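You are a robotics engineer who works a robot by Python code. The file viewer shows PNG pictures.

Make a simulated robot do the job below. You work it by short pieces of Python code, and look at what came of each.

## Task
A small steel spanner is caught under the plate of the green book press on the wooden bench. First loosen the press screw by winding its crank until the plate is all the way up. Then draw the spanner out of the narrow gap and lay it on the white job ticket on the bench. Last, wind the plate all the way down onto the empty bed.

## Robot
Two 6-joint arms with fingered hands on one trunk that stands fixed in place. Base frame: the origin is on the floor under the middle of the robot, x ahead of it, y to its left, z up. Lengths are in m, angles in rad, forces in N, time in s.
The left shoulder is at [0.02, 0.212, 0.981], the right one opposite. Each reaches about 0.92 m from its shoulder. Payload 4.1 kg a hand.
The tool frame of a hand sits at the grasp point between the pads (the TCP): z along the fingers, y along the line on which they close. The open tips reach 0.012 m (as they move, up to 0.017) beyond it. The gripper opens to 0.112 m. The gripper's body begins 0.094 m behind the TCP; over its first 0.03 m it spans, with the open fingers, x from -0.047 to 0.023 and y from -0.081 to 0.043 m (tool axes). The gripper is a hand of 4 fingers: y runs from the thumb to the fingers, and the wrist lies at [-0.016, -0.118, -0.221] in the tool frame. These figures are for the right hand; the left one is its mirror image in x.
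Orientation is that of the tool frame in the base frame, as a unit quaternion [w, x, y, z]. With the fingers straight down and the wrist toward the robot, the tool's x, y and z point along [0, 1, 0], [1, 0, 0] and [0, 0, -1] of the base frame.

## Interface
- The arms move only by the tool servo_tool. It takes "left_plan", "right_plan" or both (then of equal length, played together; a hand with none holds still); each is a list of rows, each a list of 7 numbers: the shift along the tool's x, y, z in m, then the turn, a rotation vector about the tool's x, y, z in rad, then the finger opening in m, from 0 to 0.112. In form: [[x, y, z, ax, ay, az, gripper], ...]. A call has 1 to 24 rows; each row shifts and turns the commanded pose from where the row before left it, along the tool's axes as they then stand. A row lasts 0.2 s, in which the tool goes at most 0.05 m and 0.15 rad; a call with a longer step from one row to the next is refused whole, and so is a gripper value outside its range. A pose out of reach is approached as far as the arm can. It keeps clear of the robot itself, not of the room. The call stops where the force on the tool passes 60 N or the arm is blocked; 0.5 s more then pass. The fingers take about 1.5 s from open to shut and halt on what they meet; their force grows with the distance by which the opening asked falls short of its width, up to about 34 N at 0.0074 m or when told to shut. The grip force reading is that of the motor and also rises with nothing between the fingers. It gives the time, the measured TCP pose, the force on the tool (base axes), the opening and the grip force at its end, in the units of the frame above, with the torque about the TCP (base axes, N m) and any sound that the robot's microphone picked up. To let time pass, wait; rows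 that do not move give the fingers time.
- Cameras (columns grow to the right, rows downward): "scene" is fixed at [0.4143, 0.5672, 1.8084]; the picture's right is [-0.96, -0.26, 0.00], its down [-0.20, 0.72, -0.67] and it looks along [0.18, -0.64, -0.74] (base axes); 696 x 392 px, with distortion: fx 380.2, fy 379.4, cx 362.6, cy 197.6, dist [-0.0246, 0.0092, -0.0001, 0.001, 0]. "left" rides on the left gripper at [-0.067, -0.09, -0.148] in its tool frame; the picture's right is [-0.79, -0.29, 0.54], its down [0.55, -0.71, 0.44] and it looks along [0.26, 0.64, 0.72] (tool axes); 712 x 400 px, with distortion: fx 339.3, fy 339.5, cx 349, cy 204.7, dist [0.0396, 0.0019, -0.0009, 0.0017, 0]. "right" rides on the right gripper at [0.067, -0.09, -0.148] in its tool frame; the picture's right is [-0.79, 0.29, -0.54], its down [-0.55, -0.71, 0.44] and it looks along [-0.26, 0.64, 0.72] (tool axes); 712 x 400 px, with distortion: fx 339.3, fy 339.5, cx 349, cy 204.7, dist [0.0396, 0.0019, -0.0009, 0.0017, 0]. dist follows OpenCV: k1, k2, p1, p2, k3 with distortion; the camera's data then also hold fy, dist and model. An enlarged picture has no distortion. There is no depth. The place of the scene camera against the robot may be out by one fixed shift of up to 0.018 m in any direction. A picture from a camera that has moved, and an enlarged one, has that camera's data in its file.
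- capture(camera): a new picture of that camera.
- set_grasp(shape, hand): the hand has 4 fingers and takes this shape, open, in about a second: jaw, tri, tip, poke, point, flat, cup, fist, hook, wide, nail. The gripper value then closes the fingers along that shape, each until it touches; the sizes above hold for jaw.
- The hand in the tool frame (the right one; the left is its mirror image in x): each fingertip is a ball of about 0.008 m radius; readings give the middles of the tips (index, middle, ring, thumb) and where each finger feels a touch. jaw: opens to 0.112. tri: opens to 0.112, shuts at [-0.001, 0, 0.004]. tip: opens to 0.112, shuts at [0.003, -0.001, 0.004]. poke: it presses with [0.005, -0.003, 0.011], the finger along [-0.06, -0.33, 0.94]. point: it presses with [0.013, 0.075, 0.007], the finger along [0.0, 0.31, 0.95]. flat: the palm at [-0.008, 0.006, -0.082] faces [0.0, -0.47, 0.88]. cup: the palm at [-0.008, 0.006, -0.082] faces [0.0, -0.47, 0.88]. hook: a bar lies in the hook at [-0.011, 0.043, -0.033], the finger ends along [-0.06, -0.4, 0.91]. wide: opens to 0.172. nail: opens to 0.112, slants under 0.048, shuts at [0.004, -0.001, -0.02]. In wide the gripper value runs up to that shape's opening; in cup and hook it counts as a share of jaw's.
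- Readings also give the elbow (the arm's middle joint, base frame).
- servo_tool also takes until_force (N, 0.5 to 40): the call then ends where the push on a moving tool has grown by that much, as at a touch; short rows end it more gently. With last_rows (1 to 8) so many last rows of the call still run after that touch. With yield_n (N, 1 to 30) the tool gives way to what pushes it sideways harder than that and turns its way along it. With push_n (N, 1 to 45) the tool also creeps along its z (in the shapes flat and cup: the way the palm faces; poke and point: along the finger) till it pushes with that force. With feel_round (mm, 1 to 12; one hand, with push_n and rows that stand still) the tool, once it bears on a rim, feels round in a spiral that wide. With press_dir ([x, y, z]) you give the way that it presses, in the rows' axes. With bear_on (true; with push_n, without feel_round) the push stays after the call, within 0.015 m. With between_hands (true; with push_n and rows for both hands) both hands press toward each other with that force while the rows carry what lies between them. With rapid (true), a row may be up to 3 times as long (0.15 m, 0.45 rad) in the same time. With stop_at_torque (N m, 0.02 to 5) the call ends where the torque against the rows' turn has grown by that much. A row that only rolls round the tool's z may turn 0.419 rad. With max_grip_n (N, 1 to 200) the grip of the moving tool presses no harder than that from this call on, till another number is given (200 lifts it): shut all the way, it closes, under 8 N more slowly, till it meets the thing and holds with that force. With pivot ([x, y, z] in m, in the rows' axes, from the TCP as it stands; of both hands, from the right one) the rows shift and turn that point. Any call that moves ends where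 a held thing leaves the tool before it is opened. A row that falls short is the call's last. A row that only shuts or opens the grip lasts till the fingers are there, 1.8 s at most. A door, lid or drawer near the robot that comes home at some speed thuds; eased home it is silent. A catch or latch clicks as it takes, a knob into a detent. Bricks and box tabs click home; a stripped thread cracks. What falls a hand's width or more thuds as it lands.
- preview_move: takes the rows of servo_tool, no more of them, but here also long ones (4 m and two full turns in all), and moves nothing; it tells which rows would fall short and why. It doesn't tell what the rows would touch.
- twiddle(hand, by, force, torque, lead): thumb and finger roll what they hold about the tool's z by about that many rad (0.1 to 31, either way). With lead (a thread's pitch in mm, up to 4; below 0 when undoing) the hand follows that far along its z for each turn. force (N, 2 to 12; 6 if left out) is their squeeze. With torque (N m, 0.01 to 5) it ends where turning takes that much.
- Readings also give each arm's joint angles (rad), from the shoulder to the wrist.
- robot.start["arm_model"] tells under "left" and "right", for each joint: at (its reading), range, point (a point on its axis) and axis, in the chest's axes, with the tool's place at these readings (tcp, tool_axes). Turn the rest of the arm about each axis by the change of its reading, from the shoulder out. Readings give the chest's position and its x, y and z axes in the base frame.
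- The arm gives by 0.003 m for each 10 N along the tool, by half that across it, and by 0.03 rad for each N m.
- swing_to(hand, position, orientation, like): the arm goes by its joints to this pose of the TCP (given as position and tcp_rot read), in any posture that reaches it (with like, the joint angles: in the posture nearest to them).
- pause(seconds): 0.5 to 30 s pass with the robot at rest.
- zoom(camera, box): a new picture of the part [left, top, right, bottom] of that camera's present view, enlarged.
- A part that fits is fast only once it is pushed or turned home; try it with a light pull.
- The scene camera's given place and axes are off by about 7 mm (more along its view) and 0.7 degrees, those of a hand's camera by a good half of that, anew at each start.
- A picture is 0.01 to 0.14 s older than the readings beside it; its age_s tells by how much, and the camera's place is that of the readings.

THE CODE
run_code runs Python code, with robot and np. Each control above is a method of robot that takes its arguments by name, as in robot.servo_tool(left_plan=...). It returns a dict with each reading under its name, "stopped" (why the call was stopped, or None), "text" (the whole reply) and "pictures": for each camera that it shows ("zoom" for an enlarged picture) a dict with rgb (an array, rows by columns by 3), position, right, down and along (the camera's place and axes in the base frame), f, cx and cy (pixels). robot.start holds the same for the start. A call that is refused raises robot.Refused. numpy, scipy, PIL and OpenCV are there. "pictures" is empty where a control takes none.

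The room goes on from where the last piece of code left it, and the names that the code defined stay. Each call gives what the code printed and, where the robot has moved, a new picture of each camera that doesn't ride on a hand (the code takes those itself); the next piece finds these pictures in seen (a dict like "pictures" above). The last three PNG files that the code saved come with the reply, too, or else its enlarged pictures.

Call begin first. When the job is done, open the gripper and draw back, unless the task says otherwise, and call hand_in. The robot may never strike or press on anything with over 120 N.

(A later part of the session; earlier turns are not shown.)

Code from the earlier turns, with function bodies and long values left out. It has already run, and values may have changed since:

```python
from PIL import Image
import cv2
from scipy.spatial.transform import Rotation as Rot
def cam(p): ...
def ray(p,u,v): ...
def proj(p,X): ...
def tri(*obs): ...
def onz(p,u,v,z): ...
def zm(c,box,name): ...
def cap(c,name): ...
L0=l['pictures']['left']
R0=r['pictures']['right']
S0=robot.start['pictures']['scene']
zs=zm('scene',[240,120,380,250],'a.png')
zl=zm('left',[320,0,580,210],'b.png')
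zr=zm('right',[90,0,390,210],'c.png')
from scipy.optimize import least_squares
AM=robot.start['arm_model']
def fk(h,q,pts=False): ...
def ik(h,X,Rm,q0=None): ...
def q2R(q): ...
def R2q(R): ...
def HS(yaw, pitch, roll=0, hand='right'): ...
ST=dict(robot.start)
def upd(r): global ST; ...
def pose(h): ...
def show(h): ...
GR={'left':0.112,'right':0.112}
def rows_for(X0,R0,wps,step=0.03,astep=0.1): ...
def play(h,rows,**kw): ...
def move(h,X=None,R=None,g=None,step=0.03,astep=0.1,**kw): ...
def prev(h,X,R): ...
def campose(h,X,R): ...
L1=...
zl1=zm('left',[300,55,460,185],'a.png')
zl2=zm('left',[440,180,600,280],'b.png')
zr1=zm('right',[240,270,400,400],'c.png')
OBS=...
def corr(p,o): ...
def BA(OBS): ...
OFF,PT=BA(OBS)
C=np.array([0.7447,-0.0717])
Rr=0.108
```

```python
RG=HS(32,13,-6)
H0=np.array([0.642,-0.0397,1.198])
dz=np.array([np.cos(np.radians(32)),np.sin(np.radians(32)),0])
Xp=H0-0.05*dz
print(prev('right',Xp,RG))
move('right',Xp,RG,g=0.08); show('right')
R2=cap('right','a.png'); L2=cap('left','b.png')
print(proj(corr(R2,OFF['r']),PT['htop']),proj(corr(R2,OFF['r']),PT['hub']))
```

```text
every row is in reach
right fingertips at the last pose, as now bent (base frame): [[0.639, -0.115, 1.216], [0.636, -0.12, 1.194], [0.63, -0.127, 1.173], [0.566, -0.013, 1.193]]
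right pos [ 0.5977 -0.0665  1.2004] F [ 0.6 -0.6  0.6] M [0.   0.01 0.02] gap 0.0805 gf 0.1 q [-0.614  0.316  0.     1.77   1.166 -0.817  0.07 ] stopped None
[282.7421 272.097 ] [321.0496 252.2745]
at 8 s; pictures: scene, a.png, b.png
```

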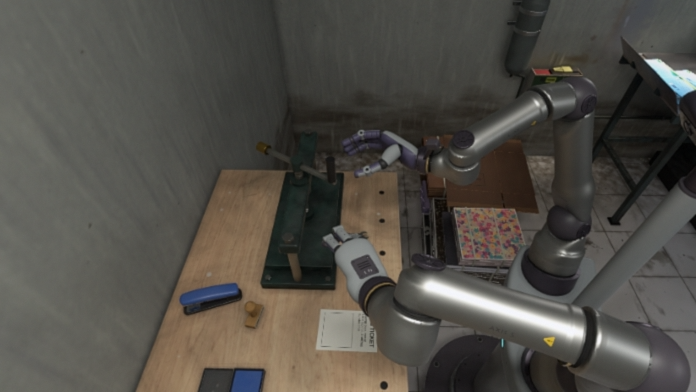

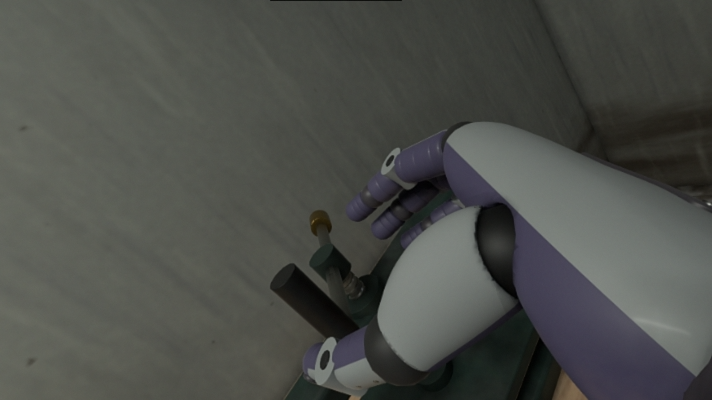

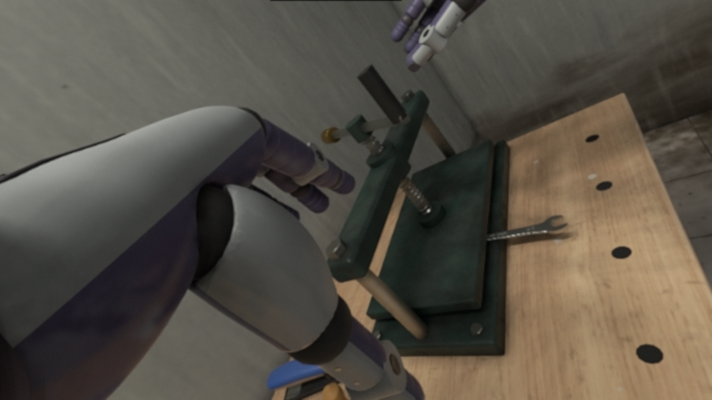

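```python
zr2=zm('right',[250,180,450,310],'a.png')
zl3=zm('left',[320,0,480,120],'b.png')
zs2=zm('scene',[290,120,410,200],'c.png')
X,R=pose('right')
for t in ST['right_fingertips']:
    P=X+R@np.array(t); print(P,proj(corr(zr2,OFF['r']),P),proj(corr(zl3,OFF['l']),P),proj(corr(zs2,OFF['s']),P))
```

```text
[ 0.6294 -0.1009  1.2137] [375.4042  84.4954] [339.1169 124.227 ] [317.0118 115.2502]
[ 0.6252 -0.1057  1.1939] [455.0247 135.8805] [385.616 158.907] [329.191  141.3848]
[ 0.6198 -0.1142  1.1733] [548.072  177.1166] [438.5286 187.7911] [345.3161 163.6941]
[ 0.5753 -0.0251  1.1945] [261.0643 559.5831] [398.8194 213.007 ] [381.443 268.466]
at 8 s; pictures: a.png, b.png, c.png
```

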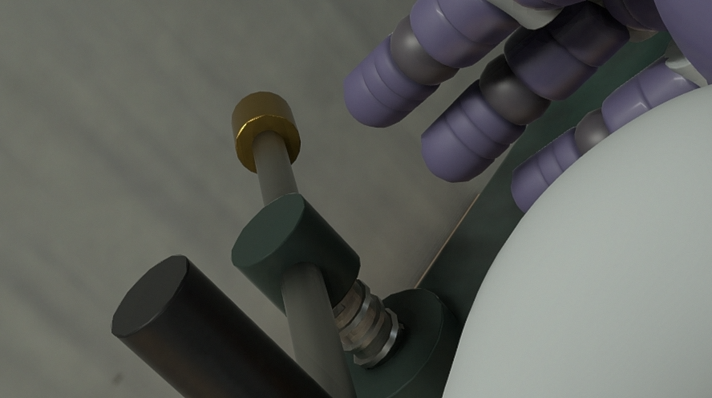

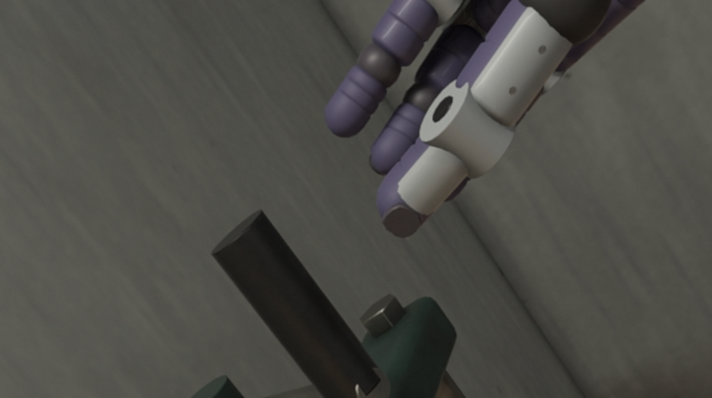

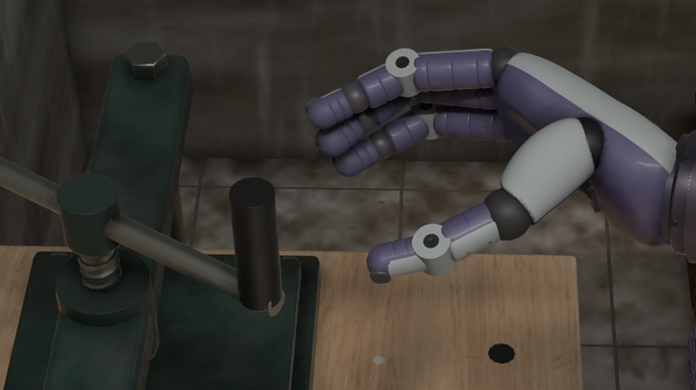

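```python
X,R=pose('right'); TP=[X+R@np.array(t) for t in ST['right_fingertips']]
ANCH=[('r',zr2,378,95,TP[0]),('r',zr2,455,148,TP[1]),('r',zr2,542,187,TP[2]),
('l',zl3,345,117,TP[0]),('l',zl3,388,156,TP[1]),('l',zl3,400,213,TP[3]),
('s',zs2,322,113,TP[0]),('s',zs2,332,141,TP[1]),('s',zs2,350,161,TP[2]),('s',zs2,382,262,TP[3])]
OBS['htop']+=[('r',zr2,150,296),('l',zl3,237,232),('s',zs2,252,191)]
OBS['hub']+=[('r',zr2,268,231),('s',zs2,88,193)]
OBS['brass']+=[('r',zr2,266,133)]
OBS['boltfar']+=[('s',zs2,146,55),('l',zl3,379,308)]
def BA(OBS,ANCH):
    names=list(OBS); X0=[tri(*[(p,u,v) for c,p,u,v in OBS[n]])[0] for n in names]
    ci={'l':0,'r':1,'s':2}
    sig=np.r_[[.003,.003,.004,.005,.005,.005]*2,[.01,.01,.012,.009,.009,.009]]
    def f(x):
        o=x[:18].reshape(3,6); P=x[18:].reshape(-1,3); res=list(x[:18]/sig)
        for n,X in zip(names,P):
            for c,p,u,v in OBS[n]:
                pc=corr(p,o[ci[c]]); s=max(1.0,p['f']/339*0.5)
                res+=list((proj(pc,X)-[u,v])/s)
        for c,p,u,v,X in ANCH:
            pc=corr(p,o[ci[c]]); s=0.001*p['f']/np.linalg.norm(X-p['position'])
            res+=list((proj(pc,X)-[u,v])/s)
        return np.array(res)
    s=least_squares(f,np.r_[np.zeros(18),np.ravel(X0)],loss='soft_l1')
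    o=s.x[:18].reshape(3,6);P=dict(zip(names,s.x[18:].reshape(-1,3)))
    print('rms',np.sqrt(np.mean(f(s.x)[18:]**2)), 'max',np.abs(f(s.x)[18:]).max())
    return dict(l=o[0],r=o[1],s=o[2]),P
OFF,PT=BA(OBS,ANCH)
for k in OFF: print(k,OFF[k])
for k in PT: print(k,PT[k])
print('radius',np.linalg.norm((PT['htop']-PT['hub'])[:2]))
```

```text
rms 0.568628573485653 max 2.3345885036565623
l [ 0.0008  0.0013 -0.0073 -0.005  -0.0042  0.0051]
r [-0.0023 -0.0048 -0.0106 -0.0069 -0.0039 -0.0074]
s [ 0.01    0.0111 -0.0003  0.0058  0.0042 -0.008 ]
htop [ 0.6428 -0.0376  1.2133]
hub [ 0.747  -0.0699  1.1581]
brass [ 0.8603 -0.1056  1.1422]
rodend [ 0.6349 -0.0349  1.1423]
boltfar [ 0.7933 -0.2589  1.0963]
boltnear [0.6996 0.1183 1.0955]
sproot [ 0.5713 -0.065   0.9096]
h0 [0.4744 0.0762 0.8803]
h1 [ 0.5045 -0.0407  0.88  ]
h2 [ 0.5338 -0.1567  0.8808]
h3 [ 0.5634 -0.2726  0.8824]
bbnear [0.621  0.101  0.9148]
bbfar [ 0.7177 -0.2834  0.9165]
radius 0.10909855549606619
at 8 s; pictures: none, as the robot has not moved
```

```python
C=np.array([0.7467,-0.070]);Rr=0.109
H0=np.array([0.6428,-0.0378,1.197])
Xg=H0+0.004*dz
move('right',Xg,RG,g=0.06,step=0.015,until_force=6); show('right')
move('right',Xg,RG,g=0.06); show('right')
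zr3=zm('right',[250,180,450,400],'a.png')
r=upd(robot.servo_tool(right_plan=[[0,0,0,0,0,0,0.0]]+[[0,0,0,0,0,0,0.0]]*3,max_grip_n=12)); GR['right']=0.0
print(r['text'])
zr4=zm('right',[250,180,450,400],'b.png')
zl4=zm('left',[320,20,480,140],'c.png')
```

```text
right pos [ 0.6475 -0.0376  1.1957] F [ 0.1 -0.4 -0.6] M [-0.01  0.    0.02] gap 0.0597 gf 0.0 q [-0.593  0.466  0.     1.578  1.178 -0.784  0.033] stopped None
right pos [ 0.6458 -0.0345  1.1974] F [ 0.1 -0.6 -1.2] M [-0.01  0.01 -0.03] gap 0.0597 gf 0.0 q [-0.604  0.469  0.     1.576  1.183 -0.803  0.023] stopped None
clock: 13.6
left_position: [0.5189, 0.2017, 1.1699]
left_tcp_rot: [0.201, 0.914, 0.342, 0.089]
left_ft_force: [0.7, -0.2, -0.6]
left_mean force: [-0.03, 0.01, -0.04]
left_moment: [0.01, -0.02, 0.02]
left_finger_gap: 0.1117
left_gripper_force: 0.1
left_shape: jaw
left_fingertips: [[-0.0122, 0.0627, 0.0034], [0.0109, 0.0651, 0.0043], [0.0335, 0.0641, -0.0005], [-0.0003, -0.0641, 0.0018]]
left_joint angles: [-0.08, 0.148, 0.0, 1.412, 0.548, 0.899, -1.11]
left_elbow: [0.1118, 0.3294, 1.3265]
right_position: [0.6473, -0.0342, 1.1961]
right_tcp_rot: [-0.135, 0.741, 0.255, 0.607]
right_ft_force: [2.6, 0.2, -0.4]
right_mean force: [0.99, -0.08, 0.1]
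right_moment: [-0.05, -0.02, 0.01]
right_finger_gap: 0.0147
right_gripper_force: 11.9
right_shape: jaw
right_fingertips: [[0.0066, 0.0146, 0.0041], [-0.0104, 0.0155, 0.0046], [-0.031, 0.0139, -0.0003], [0.0019, -0.0163, 0.0024]]
right_touch: [[0.0082, 0.0111, -0.0003], [-0.0115, 0.01, 0.002], [-0.0289, 0.008, 0.0003], [-0.0002, -0.0101, 0.0006]]
right_joint angles: [-0.604, 0.471, 0.0, 1.573, 1.183, -0.803, 0.023]
right_elbow: [0.1856, -0.212, 1.3154]
right joints allow a turn about the tool's z of: [1.396, -4.014]
chest position: [0.0006, -0.0004, 0.9805]
chest axes: [[1.0, 0.0, -0.0001], [0.0, 1.0, 0.0], [0.0001, 0.0, 1.0]]
at 14 s; pictures: scene, a.png, b.png, c.png
```

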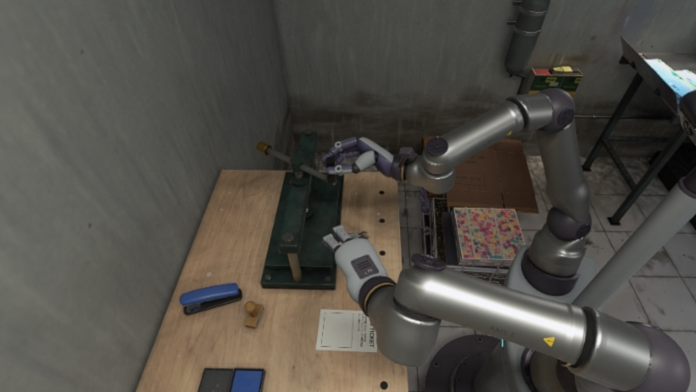

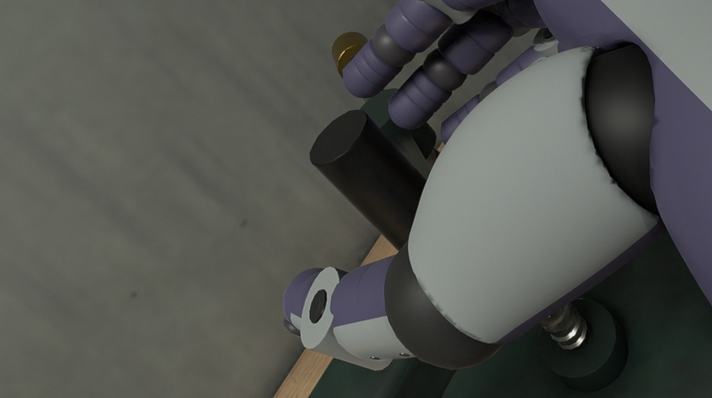

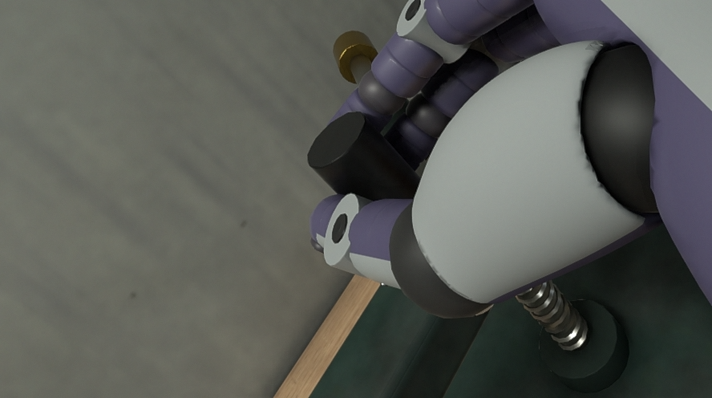

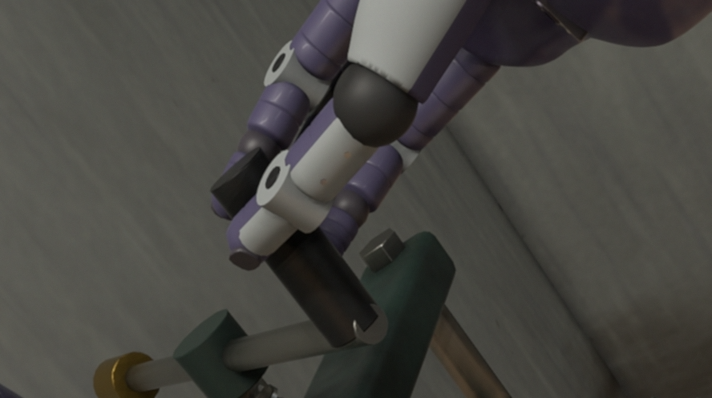

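```python
X,R=pose('right')
CMD={'right':[X.copy(),R.copy()]}
Ct=X[:2]+np.array([0.1042,-0.0323]); Rt=np.linalg.norm(X[:2]-Ct)
ang=np.degrees(np.arctan2(*(X[:2]-Ct)[::-1])); ang0=ang; zc=X[2]; LEAD=0.0
print(Ct,Rt,ang)
LOG=[]
def cpos(a): return np.r_[Ct+Rt*np.array([np.cos(np.radians(a)),np.sin(np.radians(a))]),zc+LEAD*(a-ang0)/360]
def report():
    X,R=pose('right'); F=np.array(ST['right_mean force'] if 'right_mean force' in LAST else ST['right_ft_force'])
    d=X[:2]-Ct; a=np.arctan2(d[1],d[0]); er=np.array([np.cos(a),np.sin(a)]); et=np.array([-er[1],er[0]])
    am=ang+(np.degrees(a)-ang+180)%360-180
    T=LAST.get('right_touch')
    LOG.append((ang,am,X.copy(),F.copy(),T,ST['right_fingertips']))
    print('cmd %.1f meas %.1f r %.4f z %.4f Fr %.1f Ft %.1f Fz %.1f'%(ang,am,np.linalg.norm(d),X[2],F[:2]@er,F[:2]@et,F[2]),'M',np.array(ST['right_moment']),'gap',ST['right_finger_gap'],'gf',ST['right_gripper_force'],'touch',None if T is None else [None if t is None or len(t)==0 else round(t[2],4) for t in T], LAST['stopped'] or '', [l for l in LAST['text'].split('\n') if 'sound' in l.lower() or 'heard' in l.lower() or 'short' in l.lower()])
def turn(da,dstep=3,hold=3,**kw):
    global ang,LAST
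    n=int(np.ceil(abs(da)/dstep)); X0,R0=CMD['right']
    wps=[(cpos(ang+da*(i+1)/n),R0,GR['right']) for i in range(n)]
    rows=rows_for(X0,R0,wps,0.05)+[[0,0,0,0,0,0,GR['right']]]*hold
    assert len(rows)<=24
    LAST=upd(robot.servo_tool(right_plan=rows,**kw))
    if LAST['stopped']:
        X,R=pose('right'); CMD['right'][0]=X.copy()
        d=X[:2]-Ct; a=np.degrees(np.arctan2(d[1],d[0])); ang=ang+(a-ang+180)%360-180
    else:
        ang+=da; CMD['right'][0]=cpos(ang)
    report()
    return LAST
upd(robot.servo_tool(right_plan=[[0,0,0,0,0,0,0.0]]*3,max_grip_n=20))
for i in range(4):
    r=turn(3,1)
    if r['stopped'] or np.linalg.norm(LOG[-1][3])>30: break
print(r['text'])
zl5=zm('left',[320,20,480,180],'c.png')
```

```text
[ 0.7515 -0.0665] 0.10909138371108872 162.77756712336875
cmd 165.8 meas 165.0 r 0.1084 z 1.1957 Fr -3.0 Ft -3.2 Fz -0.4 M [-0.03 -0.01  0.07] gap 0.0141 gf 20.3 touch [-0.0011, 0.0017, 0.0003, 0.0006]  []
cmd 168.8 meas 168.1 r 0.1082 z 1.1979 Fr -4.7 Ft -3.1 Fz -0.0 M [-0.07 -0.04  0.06] gap 0.0136 gf 20.4 touch [-0.0021, 0.0022, -0.0003, -0.0009]  []
cmd 171.8 meas 170.4 r 0.1097 z 1.1954 Fr -5.1 Ft -3.2 Fz 1.0 M [-0.04 -0.02  0.07] gap 0.0135 gf 20.2 touch [-0.0026, 0.0022, 0.0, -0.0006]  []
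cmd 174.8 meas 173.4 r 0.1077 z 1.1967 Fr -5.4 Ft -3.8 Fz 1.2 M [-0.08 -0.03  0.08] gap 0.013 gf 19.7 touch [-0.0029, 0.0012, -0.0006, -0.0011]  []
clock: 19.5
left_position: [0.519, 0.2018, 1.1698]
left_tcp_rot: [0.201, 0.914, 0.342, 0.089]
left_ft_force: [-0.2, 0.0, 0.4]
left_mean force: [0.31, 0.28, 0.06]
left_moment: [0.0, 0.02, -0.01]
left_finger_gap: 0.1117
left_gripper_force: 0.1
left_shape: jaw
left_fingertips: [[-0.0122, 0.0627, 0.0034], [0.0109, 0.0651, 0.0043], [0.0335, 0.0641, -0.0005], [-0.0003, -0.0641, 0.0018]]
left_joint angles: [-0.08, 0.148, 0.0, 1.412, 0.548, 0.899, -1.11]
left_elbow: [0.1118, 0.3294, 1.3265]
right_position: [0.6445, -0.0541, 1.1967]
right_tcp_rot: [-0.137, 0.739, 0.258, 0.607]
right_ft_force: [6.1, 2.8, 0.6]
right_mean force: [5.75, 3.11, 1.24]
right_moment: [-0.08, -0.03, 0.08]
right_finger_gap: 0.013
right_gripper_force: 19.7
right_shape: jaw
right_fingertips: [[0.0072, 0.0154, 0.0037], [-0.0107, 0.0142, 0.0055], [-0.031, 0.0139, -0.0003], [0.0008, -0.0138, 0.0031]]
right_touch: [[0.0076, 0.0119, -0.0029], [-0.0113, 0.0102, 0.0012], [-0.0292, 0.0074, -0.0006], [0.0, -0.0104, -0.0011]]
right_joint angles: [-0.572, 0.433, 0.0, 1.616, 1.152, -0.775, 0.045]
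right_elbow: [0.1787, -0.2251, 1.3205]
right joints allow a turn about the tool's z of: [1.396, -4.014]
chest position: [0.0007, -0.0003, 0.9805]
chest axes: [[1.0, 0.0, -0.0002], [0.0, 1.0, -0.0001], [0.0002, 0.0001, 1.0]]
at 20 s; pictures: scene, c.png
```

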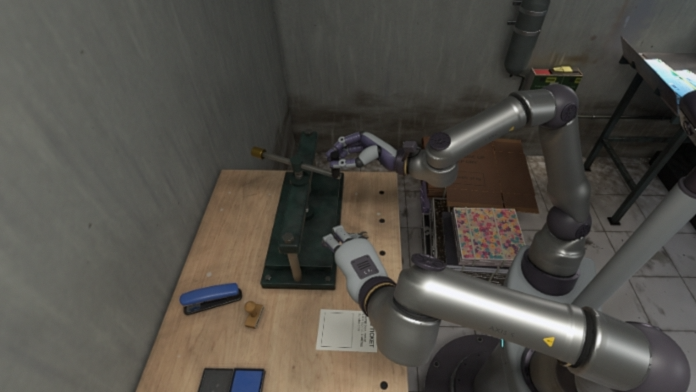

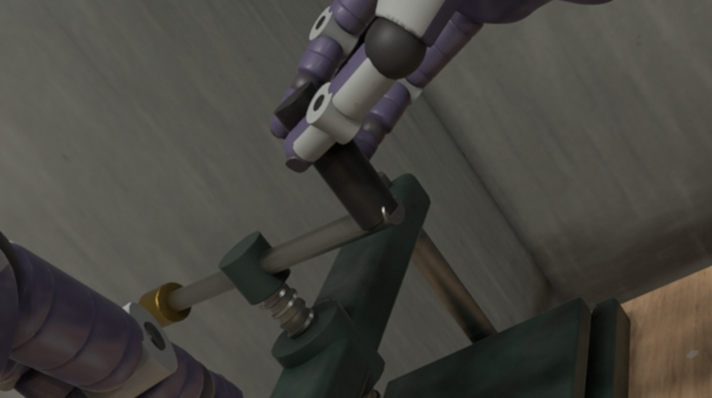

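```python
for i in range(6):
    r=turn(15,3)
    if r['stopped'] or np.linalg.norm(LOG[-1][3])>22: break
zl5=zm('left',[300,20,540,200],'c.png')
zr5=zm('right',[250,180,450,400],'b.png')
```

```text
cmd 189.8 meas 188.7 r 0.1074 z 1.1965 Fr -10.6 Ft -3.6 Fz 1.5 M [-0.05 -0.08  0.14] gap 0.0127 gf 20.4 touch [-0.0021, 0.002, 0.0004, -0.0024]  []
cmd 204.8 meas 202.9 r 0.1046 z 1.1968 Fr -14.0 Ft -4.2 Fz 4.6 M [-0.07 -0.03  0.18] gap 0.0127 gf 19.7 touch [-0.0081, 0.0001, -0.0007, -0.0026]  []
cmd 219.8 meas 217.9 r 0.1012 z 1.1968 Fr -13.5 Ft -3.8 Fz 2.4 M [-0.02 -0.05  0.13] gap 0.0093 gf 20.1 touch [-0.0079, -0.0032, -0.0033, -0.007]  []
cmd 234.8 meas 232.8 r 0.1019 z 1.1967 Fr -11.9 Ft -3.0 Fz 2.4 M [ 0.03 -0.01  0.04] gap 0.0085 gf 19.7 touch [-0.0126, -0.0028, -0.0043, -0.0096]  []
cmd 249.8 meas 248.0 r 0.1009 z 1.1975 Fr -12.6 Ft -2.9 Fz 2.5 M [-0.05  0.01  0.01] gap 0.0085 gf 20.9 touch [-0.015, -0.0052, -0.0028, -0.01]  []
cmd 264.8 meas 263.5 r 0.1026 z 1.1973 Fr -10.2 Ft -2.0 Fz 2.1 M [-0.03  0.03 -0.12] gap 0.0076 gf 20.5 touch [-0.0172, -0.0097, -0.0049, -0.0136]  []
at 30 s; pictures: scene, c.png, b.png
```

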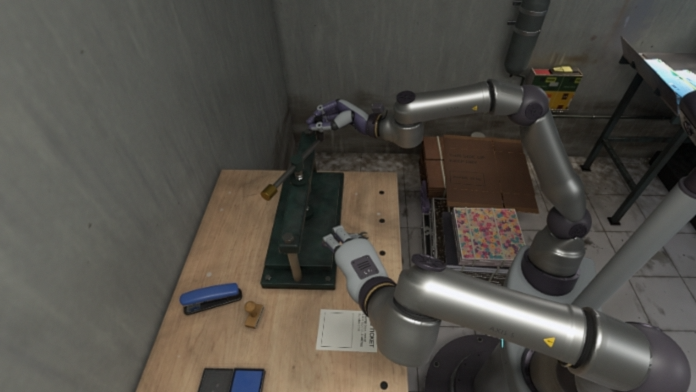

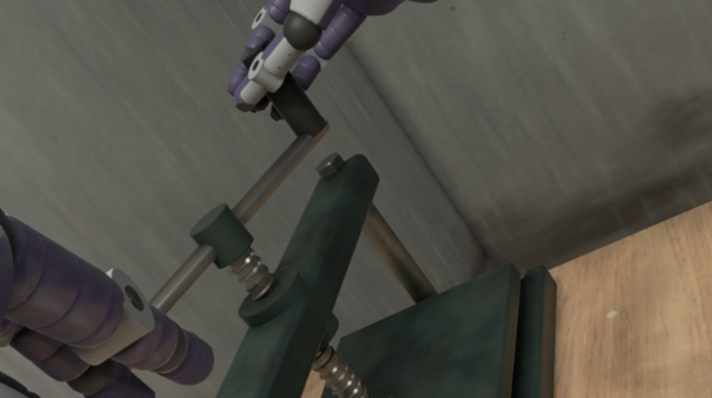

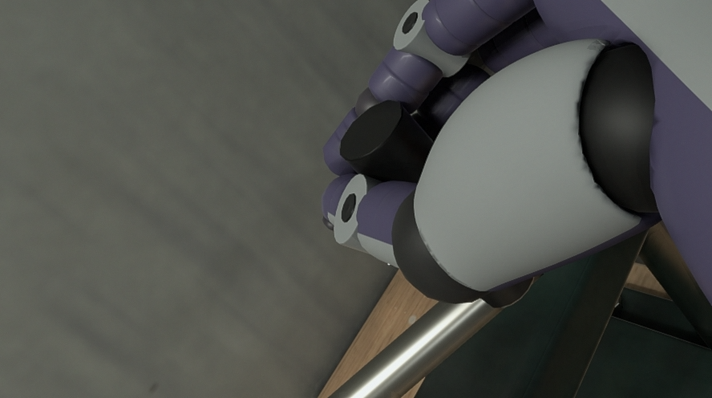

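```python
print(LAST['right_touch'],LAST['right_fingertips'])
X,R=pose('right')
for zt in [1.2133,1.216]:
    P=onz(corr(zr5,OFF['r']),373,131,zt); print(P,R.T@(P-X), np.linalg.norm(P[:2]-C))
GR['right']=0.05
LAST=upd(robot.servo_tool(right_plan=[[0,0,0,0,0,0,0.05]]+[[0,0,0,0,0,0,0.05]]*3)); show('right')
zr6=zm('right',[250,180,450,400],'a.png')
zl6=zm('left',[300,20,540,200],'b.png')
zs6=zm('scene',[250,90,390,210],'c.png')
```

```text
[[0.0073, 0.0102, -0.0172], [-0.0117, 0.0058, -0.0097], [-0.0282, 0.0039, -0.0049], [-0.0009, -0.0098, -0.0136]] [[0.0067, 0.006, 0.0029], [-0.0101, 0.0052, 0.0022], [-0.0286, 0.0105, -0.0022], [-0.0002, -0.0094, 0.0013]]
[ 0.7282 -0.1788  1.2133] [ 0.0118  0.004  -0.0186] 0.11036163282590557
[ 0.723  -0.1781  1.216 ] [ 0.0138  0.0009 -0.0232] 0.11066752007703075
right pos [ 0.7393 -0.1665  1.1979] F [-0.2 -0.9 -0.3] M [-0.01  0.01 -0.01] gap 0.0478 gf 0.0 q [-0.271  0.517  0.     1.304  1.192 -0.424 -0.131] stopped None
at 33 s; pictures: scene, a.png, b.png, c.png
```

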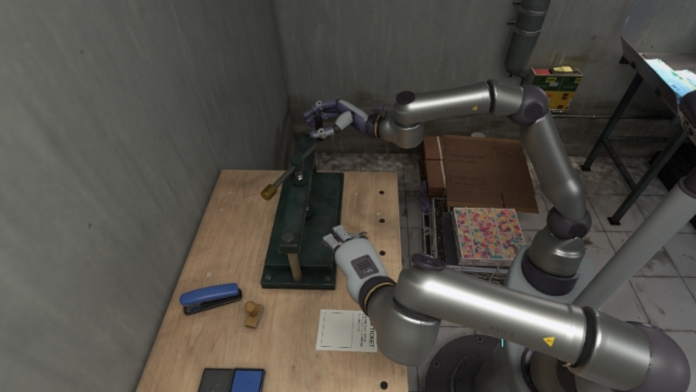

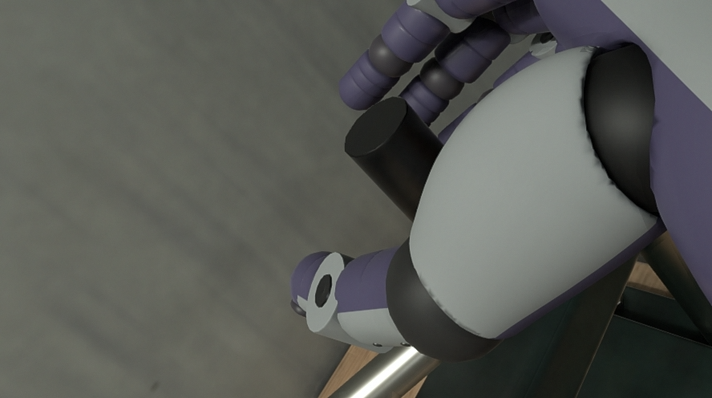

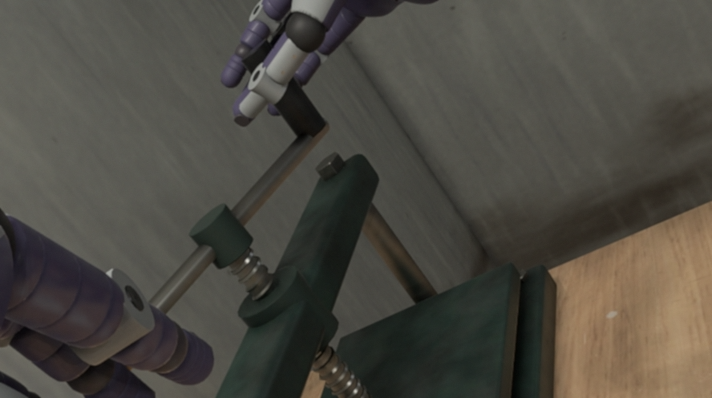

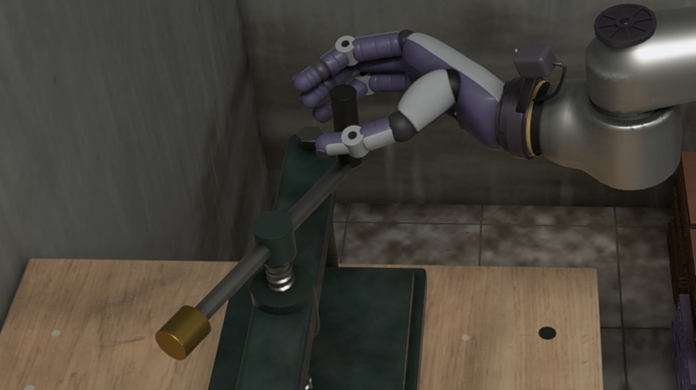

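```python
cL=lambda p:corr(p,OFF['l']);cR=lambda p:corr(p,OFF['r']);cS=lambda p:corr(p,OFF['s'])
Hh,e=tri((cR(zr6),376,125),(cS(zs6),344,91));print('handle',Hh,e,np.linalg.norm(Hh[:2]-C),np.degrees(np.arctan2(*(Hh[:2]-C)[::-1])))
print('hub',tri((cL(zl6),208,220),(cS(zs6),272,221)))
print('hub0 proj',proj(cL(zl6),PT['hub']),proj(cS(zs6),PT['hub']),'+1cm',proj(cL(zl6),PT['hub']+[0,0,.01]),proj(cS(zs6),PT['hub']+[0,0,.01]))
print('knob',onz(cS(zs6),182,332,1.144))
T,R_,P=fk('right',ST['right_joint angles'],True);print(T,P)
for p in P[4:]: print(proj(cS(zs6),p), proj(cL(L2),p))
zs7=zm('scene',[340,80,460,170],'a.png')
for p in P[4:]: print(proj(cS(zs7),p))
q=ST['right_joint angles']
m=AM['right']
def axes(h,q):
    m=AM[h]; R=np.eye(3);A=[]
    for i in range(7):
        a=np.array(m['axis'][i]);A.append(R@a)
        if np.linalg.norm(a)>.5: R=R@Rot.from_rotvec(a/np.linalg.norm(a)*(q[i]-m['at'][i])).as_matrix()
    return np.array(A)
print(axes('right',q))
L3=cap('left','b.png')
```

```text
handle [ 0.7224 -0.1774  1.2157] [0.0004, 0.0004] 0.11011471291339772 -102.74891452640145
hub (array([ 0.7499, -0.0745,  1.1581]), [0.0008, 0.0008])
hub0 proj [207.7872 221.6491] [272.3763 226.2527] +1cm [198.2609 210.0058] [270.8131 216.5795]
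knob [0.7744 0.0412 1.144 ]
[ 0.7406 -0.1658  1.198 ] [[ 0.02   -0.1566  0.8291]
 [ 0.02   -0.2119  0.9805]
 [ 0.0732 -0.2313  1.0768]
 [ 0.2276 -0.2624  1.2874]
 [ 0.3202 -0.2428  1.3084]
 [ 0.4908 -0.1854  1.2191]
 [ 0.56   -0.1915  1.211 ]]
[893.7275  24.5699] [ 920.1572 -715.1224]
[632.5836 131.3627] [535.5743 -91.8841]
[546.0466 119.6901] [475.0622 -33.9526]
[730.1252  75.4628]
[381.8553 217.8851]
[266.4468 202.3181]
[[ 0.      0.3429 -0.9394]
 [-0.2678  0.9051  0.3304]
 [ 0.      0.      0.    ]
 [-0.2678  0.9051  0.3304]
 [ 0.9335  0.3286 -0.1436]
 [ 0.1226  0.084   0.9889]
 [ 0.9895 -0.0876 -0.1152]]
at 33 s; pictures: a.png, b.png
```

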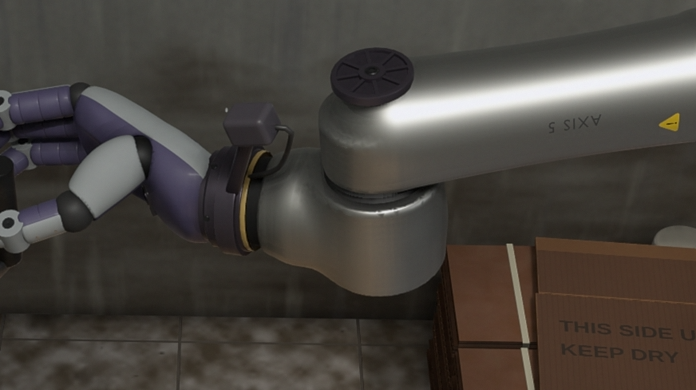

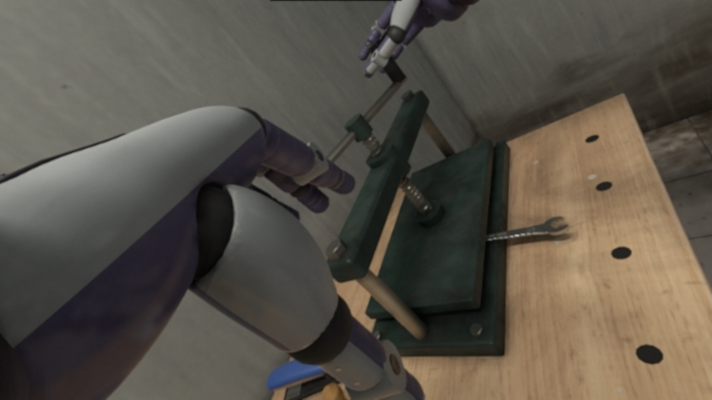

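```python
Ct=C.copy();Rt=0.110; ang=257.3; ang0=162.8; zc=1.197; LEAD=0.008
def goto(h,X,R=None,g=None,step=0.02,astep=0.1,hold=0,**kw):
    global LAST
    X0,R0=CMD[h]
    if g is not None: GR[h]=g
    R=R0 if R is None else R
    rows=rows_for(X0,R0,[(X,R,GR[h])],step,astep)+[[0,0,0,0,0,0,GR[h]]]*hold
    LAST=play(h,rows,**kw)
    CMD[h]=list(pose(h)) if LAST['stopped'] else [np.array(X,float),R.copy()]
    return LAST
print('cmd',CMD['right'][0],'meas',pose('right')[0])
goto('right',cpos(ang),hold=2); print(cpos(ang)); show('right')
```

```text
cmd [ 0.7416 -0.1751  1.1961] meas [ 0.7393 -0.1665  1.1979]
[ 0.7225 -0.1773  1.1991]
right pos [ 0.7199 -0.1769  1.1982] F [-0.6  0.2  0.2] M [ 0.01 -0.02 -0.01] gap 0.0478 gf 0.0 q [-0.271  0.459  0.     1.401  1.115 -0.442 -0.045] stopped None
at 34 s; pictures: scene
```

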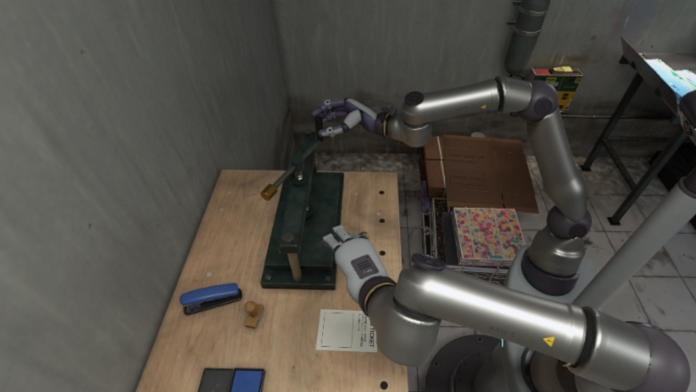

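```python
CMD['right'][0]=CMD['right'][0]+np.array([-0.0015,0,0])
goto('right',cpos(ang),hold=2); show('right')
GR['right']=0.0
LAST=upd(robot.servo_tool(right_plan=[[0,0,0,0,0,0,0.0]]*4,max_grip_n=15)); report(); print(LAST.get('right_touch'))
for i in range(4):
    r=turn(15,3)
    if r['stopped'] or np.linalg.norm(LOG[-1][3])>18: break
zl5=zm('left',[260,0,540,200],'c.png')
zr5=zm('right',[250,180,450,400],'b.png')
```

```text
right pos [ 0.7231 -0.177   1.1987] F [-0.9  0.4  1.6] M [ 0.03 -0.03 -0.01] gap 0.0478 gf 0.1 q [-0.269  0.464  0.     1.391  1.124 -0.438 -0.058] stopped None
cmd 257.3 meas 257.6 r 0.1096 z 1.1986 Fr 0.4 Ft 0.4 Fz 0.2 M [-0.03  0.   -0.03] gap 0.0163 gf 15.4 touch [0.0002, 0.0037, 0.0018, 0.0031]  []
[[0.0069, 0.0116, 0.0002], [-0.0105, 0.0107, 0.0037], [-0.0281, 0.0076, 0.0018], [-0.0001, -0.0111, 0.0031]]
cmd 272.3 meas 272.5 r 0.1087 z 1.1988 Fr 0.3 Ft -2.9 Fz -1.9 M [-0.02  0.06  0.05] gap 0.016 gf 14.6 touch [-0.0009, 0.0018, 0.0006, 0.0013]  []
cmd 287.3 meas 288.6 r 0.1098 z 1.2000 Fr -0.6 Ft -1.8 Fz -0.2 M [-0.1   0.02 -0.01] gap 0.0143 gf 14.9 touch [-0.0036, 0.0007, 0.0, -0.0032]  []
cmd 303.1 meas 303.1 r 0.1070 z 1.2021 Fr -3.9 Ft 0.4 Fz 1.6 M [-0.01 -0.02 -0.07] gap 0.0053 gf 14.9 touch [None, None, None, -0.0293] stopped in row 7 (right hand): the held thing left the tool; the commanded pose is now the measured one []
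at 42 s; pictures: scene, c.png, b.png
```

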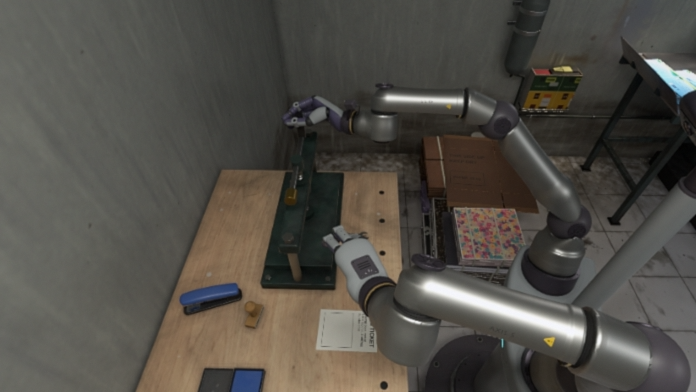

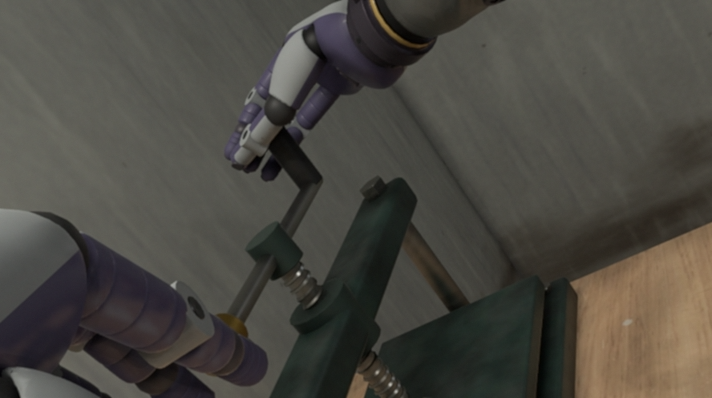

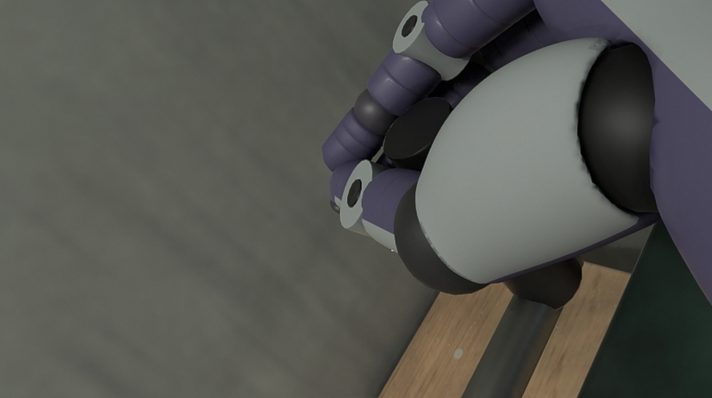

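```python
GR['right']=0.04
LAST=upd(robot.servo_tool(right_plan=[[0,0,0,0,0,0,0.04]]*3,max_grip_n=200)); show('right')
CMD['right'][0]=pose('right')[0]
def knob(name=None):
    p=robot.zoom(camera='scene',box=[240,120,370,220])['pictures']['zoom']
    if name: Image.fromarray(p['rgb']).save(name)
    im=p['rgb'].astype(float); r_,g_,b_=im[...,0],im[...,1],im[...,2]
    m=((r_>45)&(b_<0.42*r_)&(g_>0.55*r_)&(g_<0.9*r_)).astype(np.uint8)
    m=cv2.morphologyEx(m,cv2.MORPH_CLOSE,np.ones((5,5),np.uint8))
    n,lab,st,ce=cv2.connectedComponentsWithStats(m)
    if n<2: return None
    i=1+np.argmax(st[1:,4]); 
    if st[i,4]<300: return None
    x,y,w,h,a=st[i]
    P=onz(cS(p),x+w/2,y+h/2,1.1422+(cpos(ang)[2]-1.197))
    d=P[:2]-C; al=np.degrees(np.arctan2(d[1],d[0]))+180
    return round(ang+(al-ang+180)%360-180,1), round(float(np.linalg.norm(d)),4), int(a)
print(knob('a.png'))
zr6=zm('right',[250,180,450,400],'b.png')
```

```text
right pos [ 0.8055 -0.161   1.2019] F [-0.7 -0.2  0.7] M [-0.01  0.01  0.01] gap 0.0397 gf 0.0 q [-0.202  0.702  0.     0.932  1.627 -0.326 -0.609] stopped None
(np.float64(284.6), 0.1144, 2551)
at 44 s; pictures: scene, a.png, b.png
```

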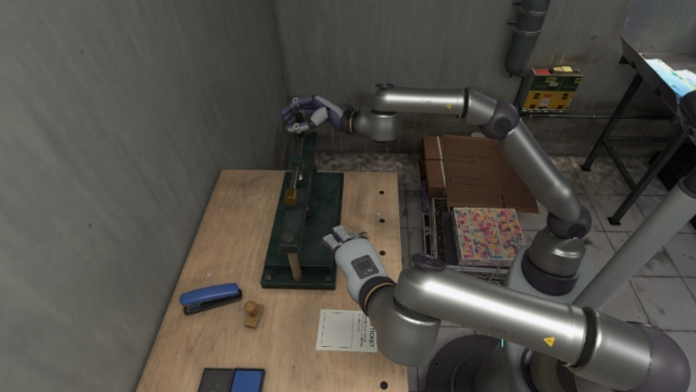

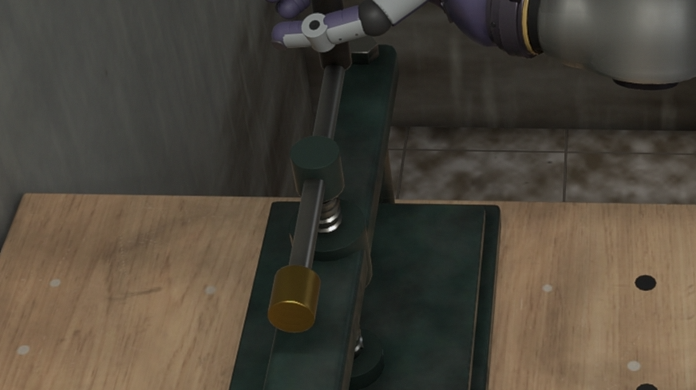

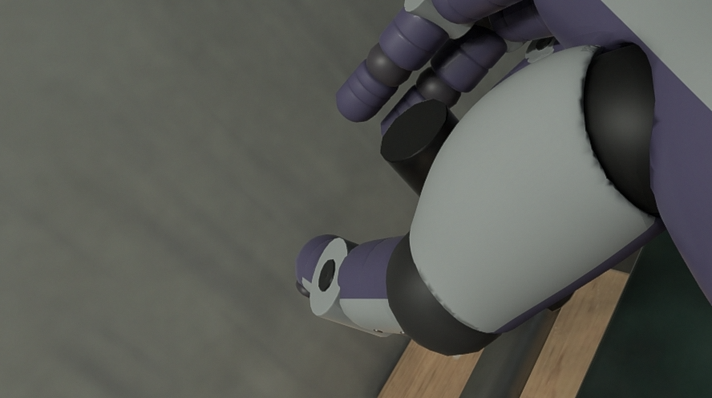

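```python
YAW=32; D=0.018
ez=np.array([np.cos(np.radians(YAW)),np.sin(np.radians(YAW)),0]); ey=np.array([ez[1],-ez[0],0])
GAP={'A':0.008,'B':0.028,'C':0.008}
def phi(a,dr): return (a+dr*90-YAW+180)%360-180
def sector(a,dr):
    p=abs(phi(a+dr*0.01,dr)); return 'A' if p<40 else ('B' if p<=140 else 'C')
def rel(a,dr,sec):
    p=phi(a,dr); s=np.sign(p); p=abs(p)
    if sec=='A': return 0,0.0174
    if sec=='C': return 0,-0.020
    pe=np.radians(min(p,120)); l=np.clip((p-110)/30,0,1)*0.005
    return s*(0.022-D*np.sin(pe)+0.5*l), 0.004+D*np.cos(pe)-0.87*l
def tcp(a,y,z): return cpos(a)-y*ey-z*ez
def setgap(g):
    global LAST
    GR['right']=g; LAST=upd(robot.servo_tool(right_plan=[[0,0,0,0,0,0,g]]))
SEC=None
def enter(sec,dr):
    global SEC
    if sec=='B':
        if GR['right']<0.027: setgap(GAP['B'])
    else:
        goto('right',tcp(ang,0,0.022 if sec=='A' else -0.025),step=0.012,until_force=10)
        if LAST['stopped']: print('enter stopped'); return False
        setgap(GAP[sec])
    SEC=sec; return True
def rep2():
    X,R=pose('right'); F=np.array(LAST.get('right_mean force',LAST['right_ft_force']))
    a=np.radians(ang); er=np.array([np.cos(a),np.sin(a)]); et=np.array([-er[1],er[0]])
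    T=LAST.get('right_touch'); err=X-CMD['right'][0]
    print(SEC,'ang %.1f err r %.1f t %.1f z %.1f | Fr %.1f Ft %.1f Fz %.1f'%(ang,err[:2]@er*1e3,err[:2]@et*1e3,err[2]*1e3,F[:2]@er,F[:2]@et,F[2]),'gap',ST['right_finger_gap'],'gf',ST['right_gripper_force'],'q3',ST['right_joint angles'][3],'touch',None if T is None else [None if t is None else (round(t[1]*1e3),round(t[2]*1e3)) for t in T],LAST['stopped'] or '',[l for l in LAST['text'].split('\n') if any(w in l.lower() for w in('sound','heard','short','microph'))])
    return F
def seg(da,dr,uf=14,dstep=4):
    global ang,LAST
    n=int(np.ceil(da/dstep)); X0,R0=CMD['right']
    A=[ang+dr*da*i/n for i in range(0,n+1)]
    wps=[(tcp(a,*rel(a,dr,SEC)),R0,GR['right']) for a in A]
    if np.linalg.norm(wps[0][0]-X0)<0.001: wps=wps[1:]
    rows=rows_for(X0,R0,wps,0.05)+[[0,0,0,0,0,0,GR['right']]]*3
    assert len(rows)<=24
    LAST=upd(robot.servo_tool(right_plan=rows,until_force=uf))
    if LAST['stopped']:
        X=pose('right')[0]; CMD['right'][0]=X.copy()
        AA=np.linspace(A[0],A[-1],200); ang=float(AA[np.argmin([np.linalg.norm(tcp(a,*rel(a,dr,SEC))-X) for a in AA])])
    else:
        ang=A[-1]; CMD['right'][0]=wps[-1][0]
    return rep2()
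def wind(total,dr,chunk=27,uf=14,fmax=14):
    end=ang+dr*total
    while (end-ang)*dr>0.2:
        s=sector(ang,dr)
        if s!=SEC and not enter(s,dr): return False
        da=0.0
        while da<min(chunk,(end-ang)*dr)-1e-6 and sector(ang+dr*da,dr)==s: da+=0.5
        F=seg(da,dr,uf)
        if LAST['stopped'] or np.linalg.norm(F)>fmax: return False
    return True
ang=284.5
print(sector(ang,1),phi(ang,1))
print(wind(57.5,1)); print(knob('a.png'))
zr6=zm('right',[250,180,450,400],'b.png')
zl5=zm('left',[260,0,540,200],'c.png')
```

```text
A -17.5
A ang 311.5 err r 1.1 t -3.3 z -0.2 | Fr 3.5 Ft -2.4 Fz -0.6 gap 0.0071 gf 0.1 q3 0.942 touch [(8, 8), None, None, None]  []
A ang 338.5 err r -2.2 t -1.8 z -0.0 | Fr -0.2 Ft -2.0 Fz -0.4 gap 0.0055 gf 0.2 q3 0.712 touch [(10, 11), None, None, None]  []
A ang 342.0 err r -0.9 t -1.9 z 0.2 | Fr -1.5 Ft -2.6 Fz 0.1 gap 0.0068 gf 0.1 q3 0.686 touch [(11, 11), None, None, None]  []
True
(np.float64(341.5), 0.1132, 2158)
at 56 s; pictures: scene, a.png, b.png, c.png
```

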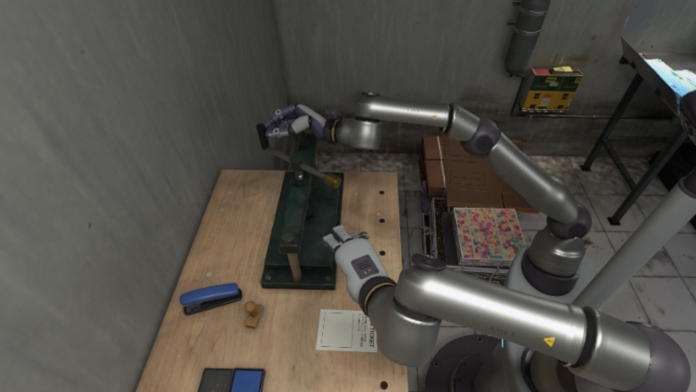

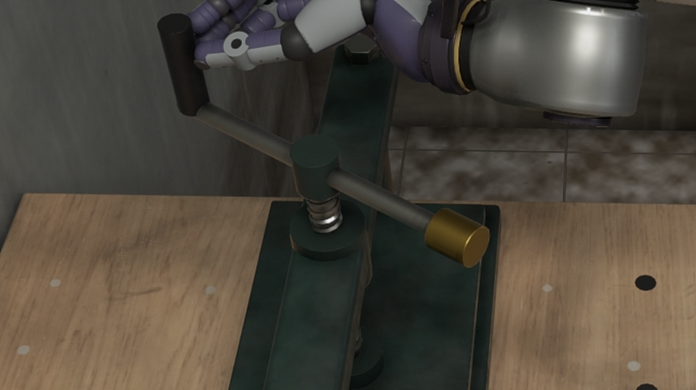

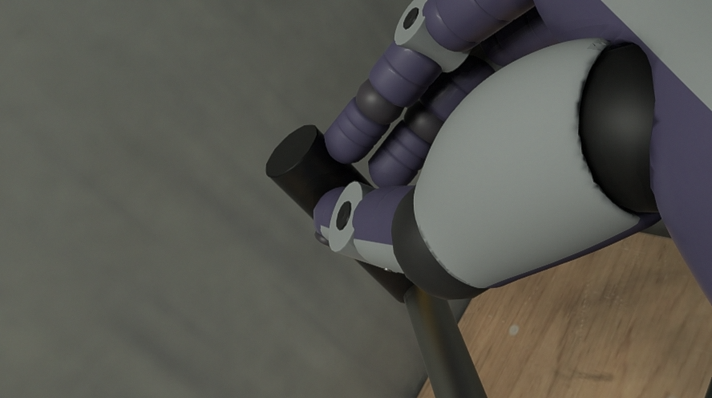

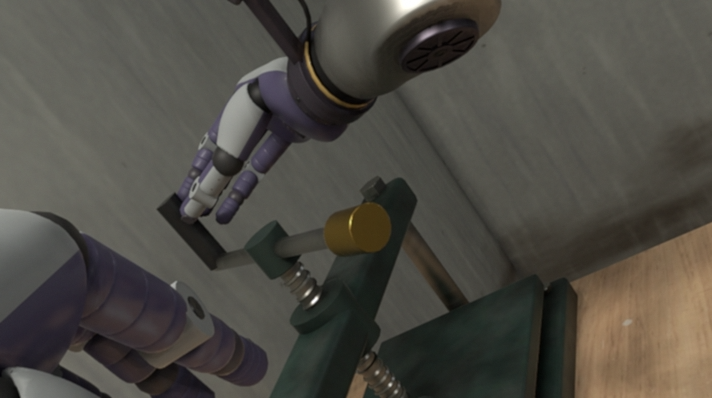

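```python
print(wind(25,1,chunk=13,uf=10)); print(knob('a.png'))
zl5=zm('left',[260,0,540,200],'c.png')
T,R_,P=fk('right',ST['right_joint angles'],True);print(P[4:],axes('right',ST['right_joint angles'])[5])
```

```text
B ang 355.0 err r -0.9 t -0.9 z 0.8 | Fr 0.2 Ft -2.5 Fz 0.0 gap 0.0277 gf 0.0 q3 0.609 touch [(18, 10), None, None, None]  []
B ang 367.0 err r -0.8 t -0.5 z 1.3 | Fr -1.7 Ft -2.5 Fz -0.6 gap 0.0276 gf 0.0 q3 0.517 touch [(17, 8), None, None, None]  []
True
(np.float64(365.9), 0.1129, 1279)
[[ 0.413  -0.1674  1.2359]
 [ 0.5918 -0.0765  1.2238]
 [ 0.6611 -0.0829  1.2157]] [ 0.0307 -0.6482  0.7608]
at 61 s; pictures: scene, a.png, c.png
```

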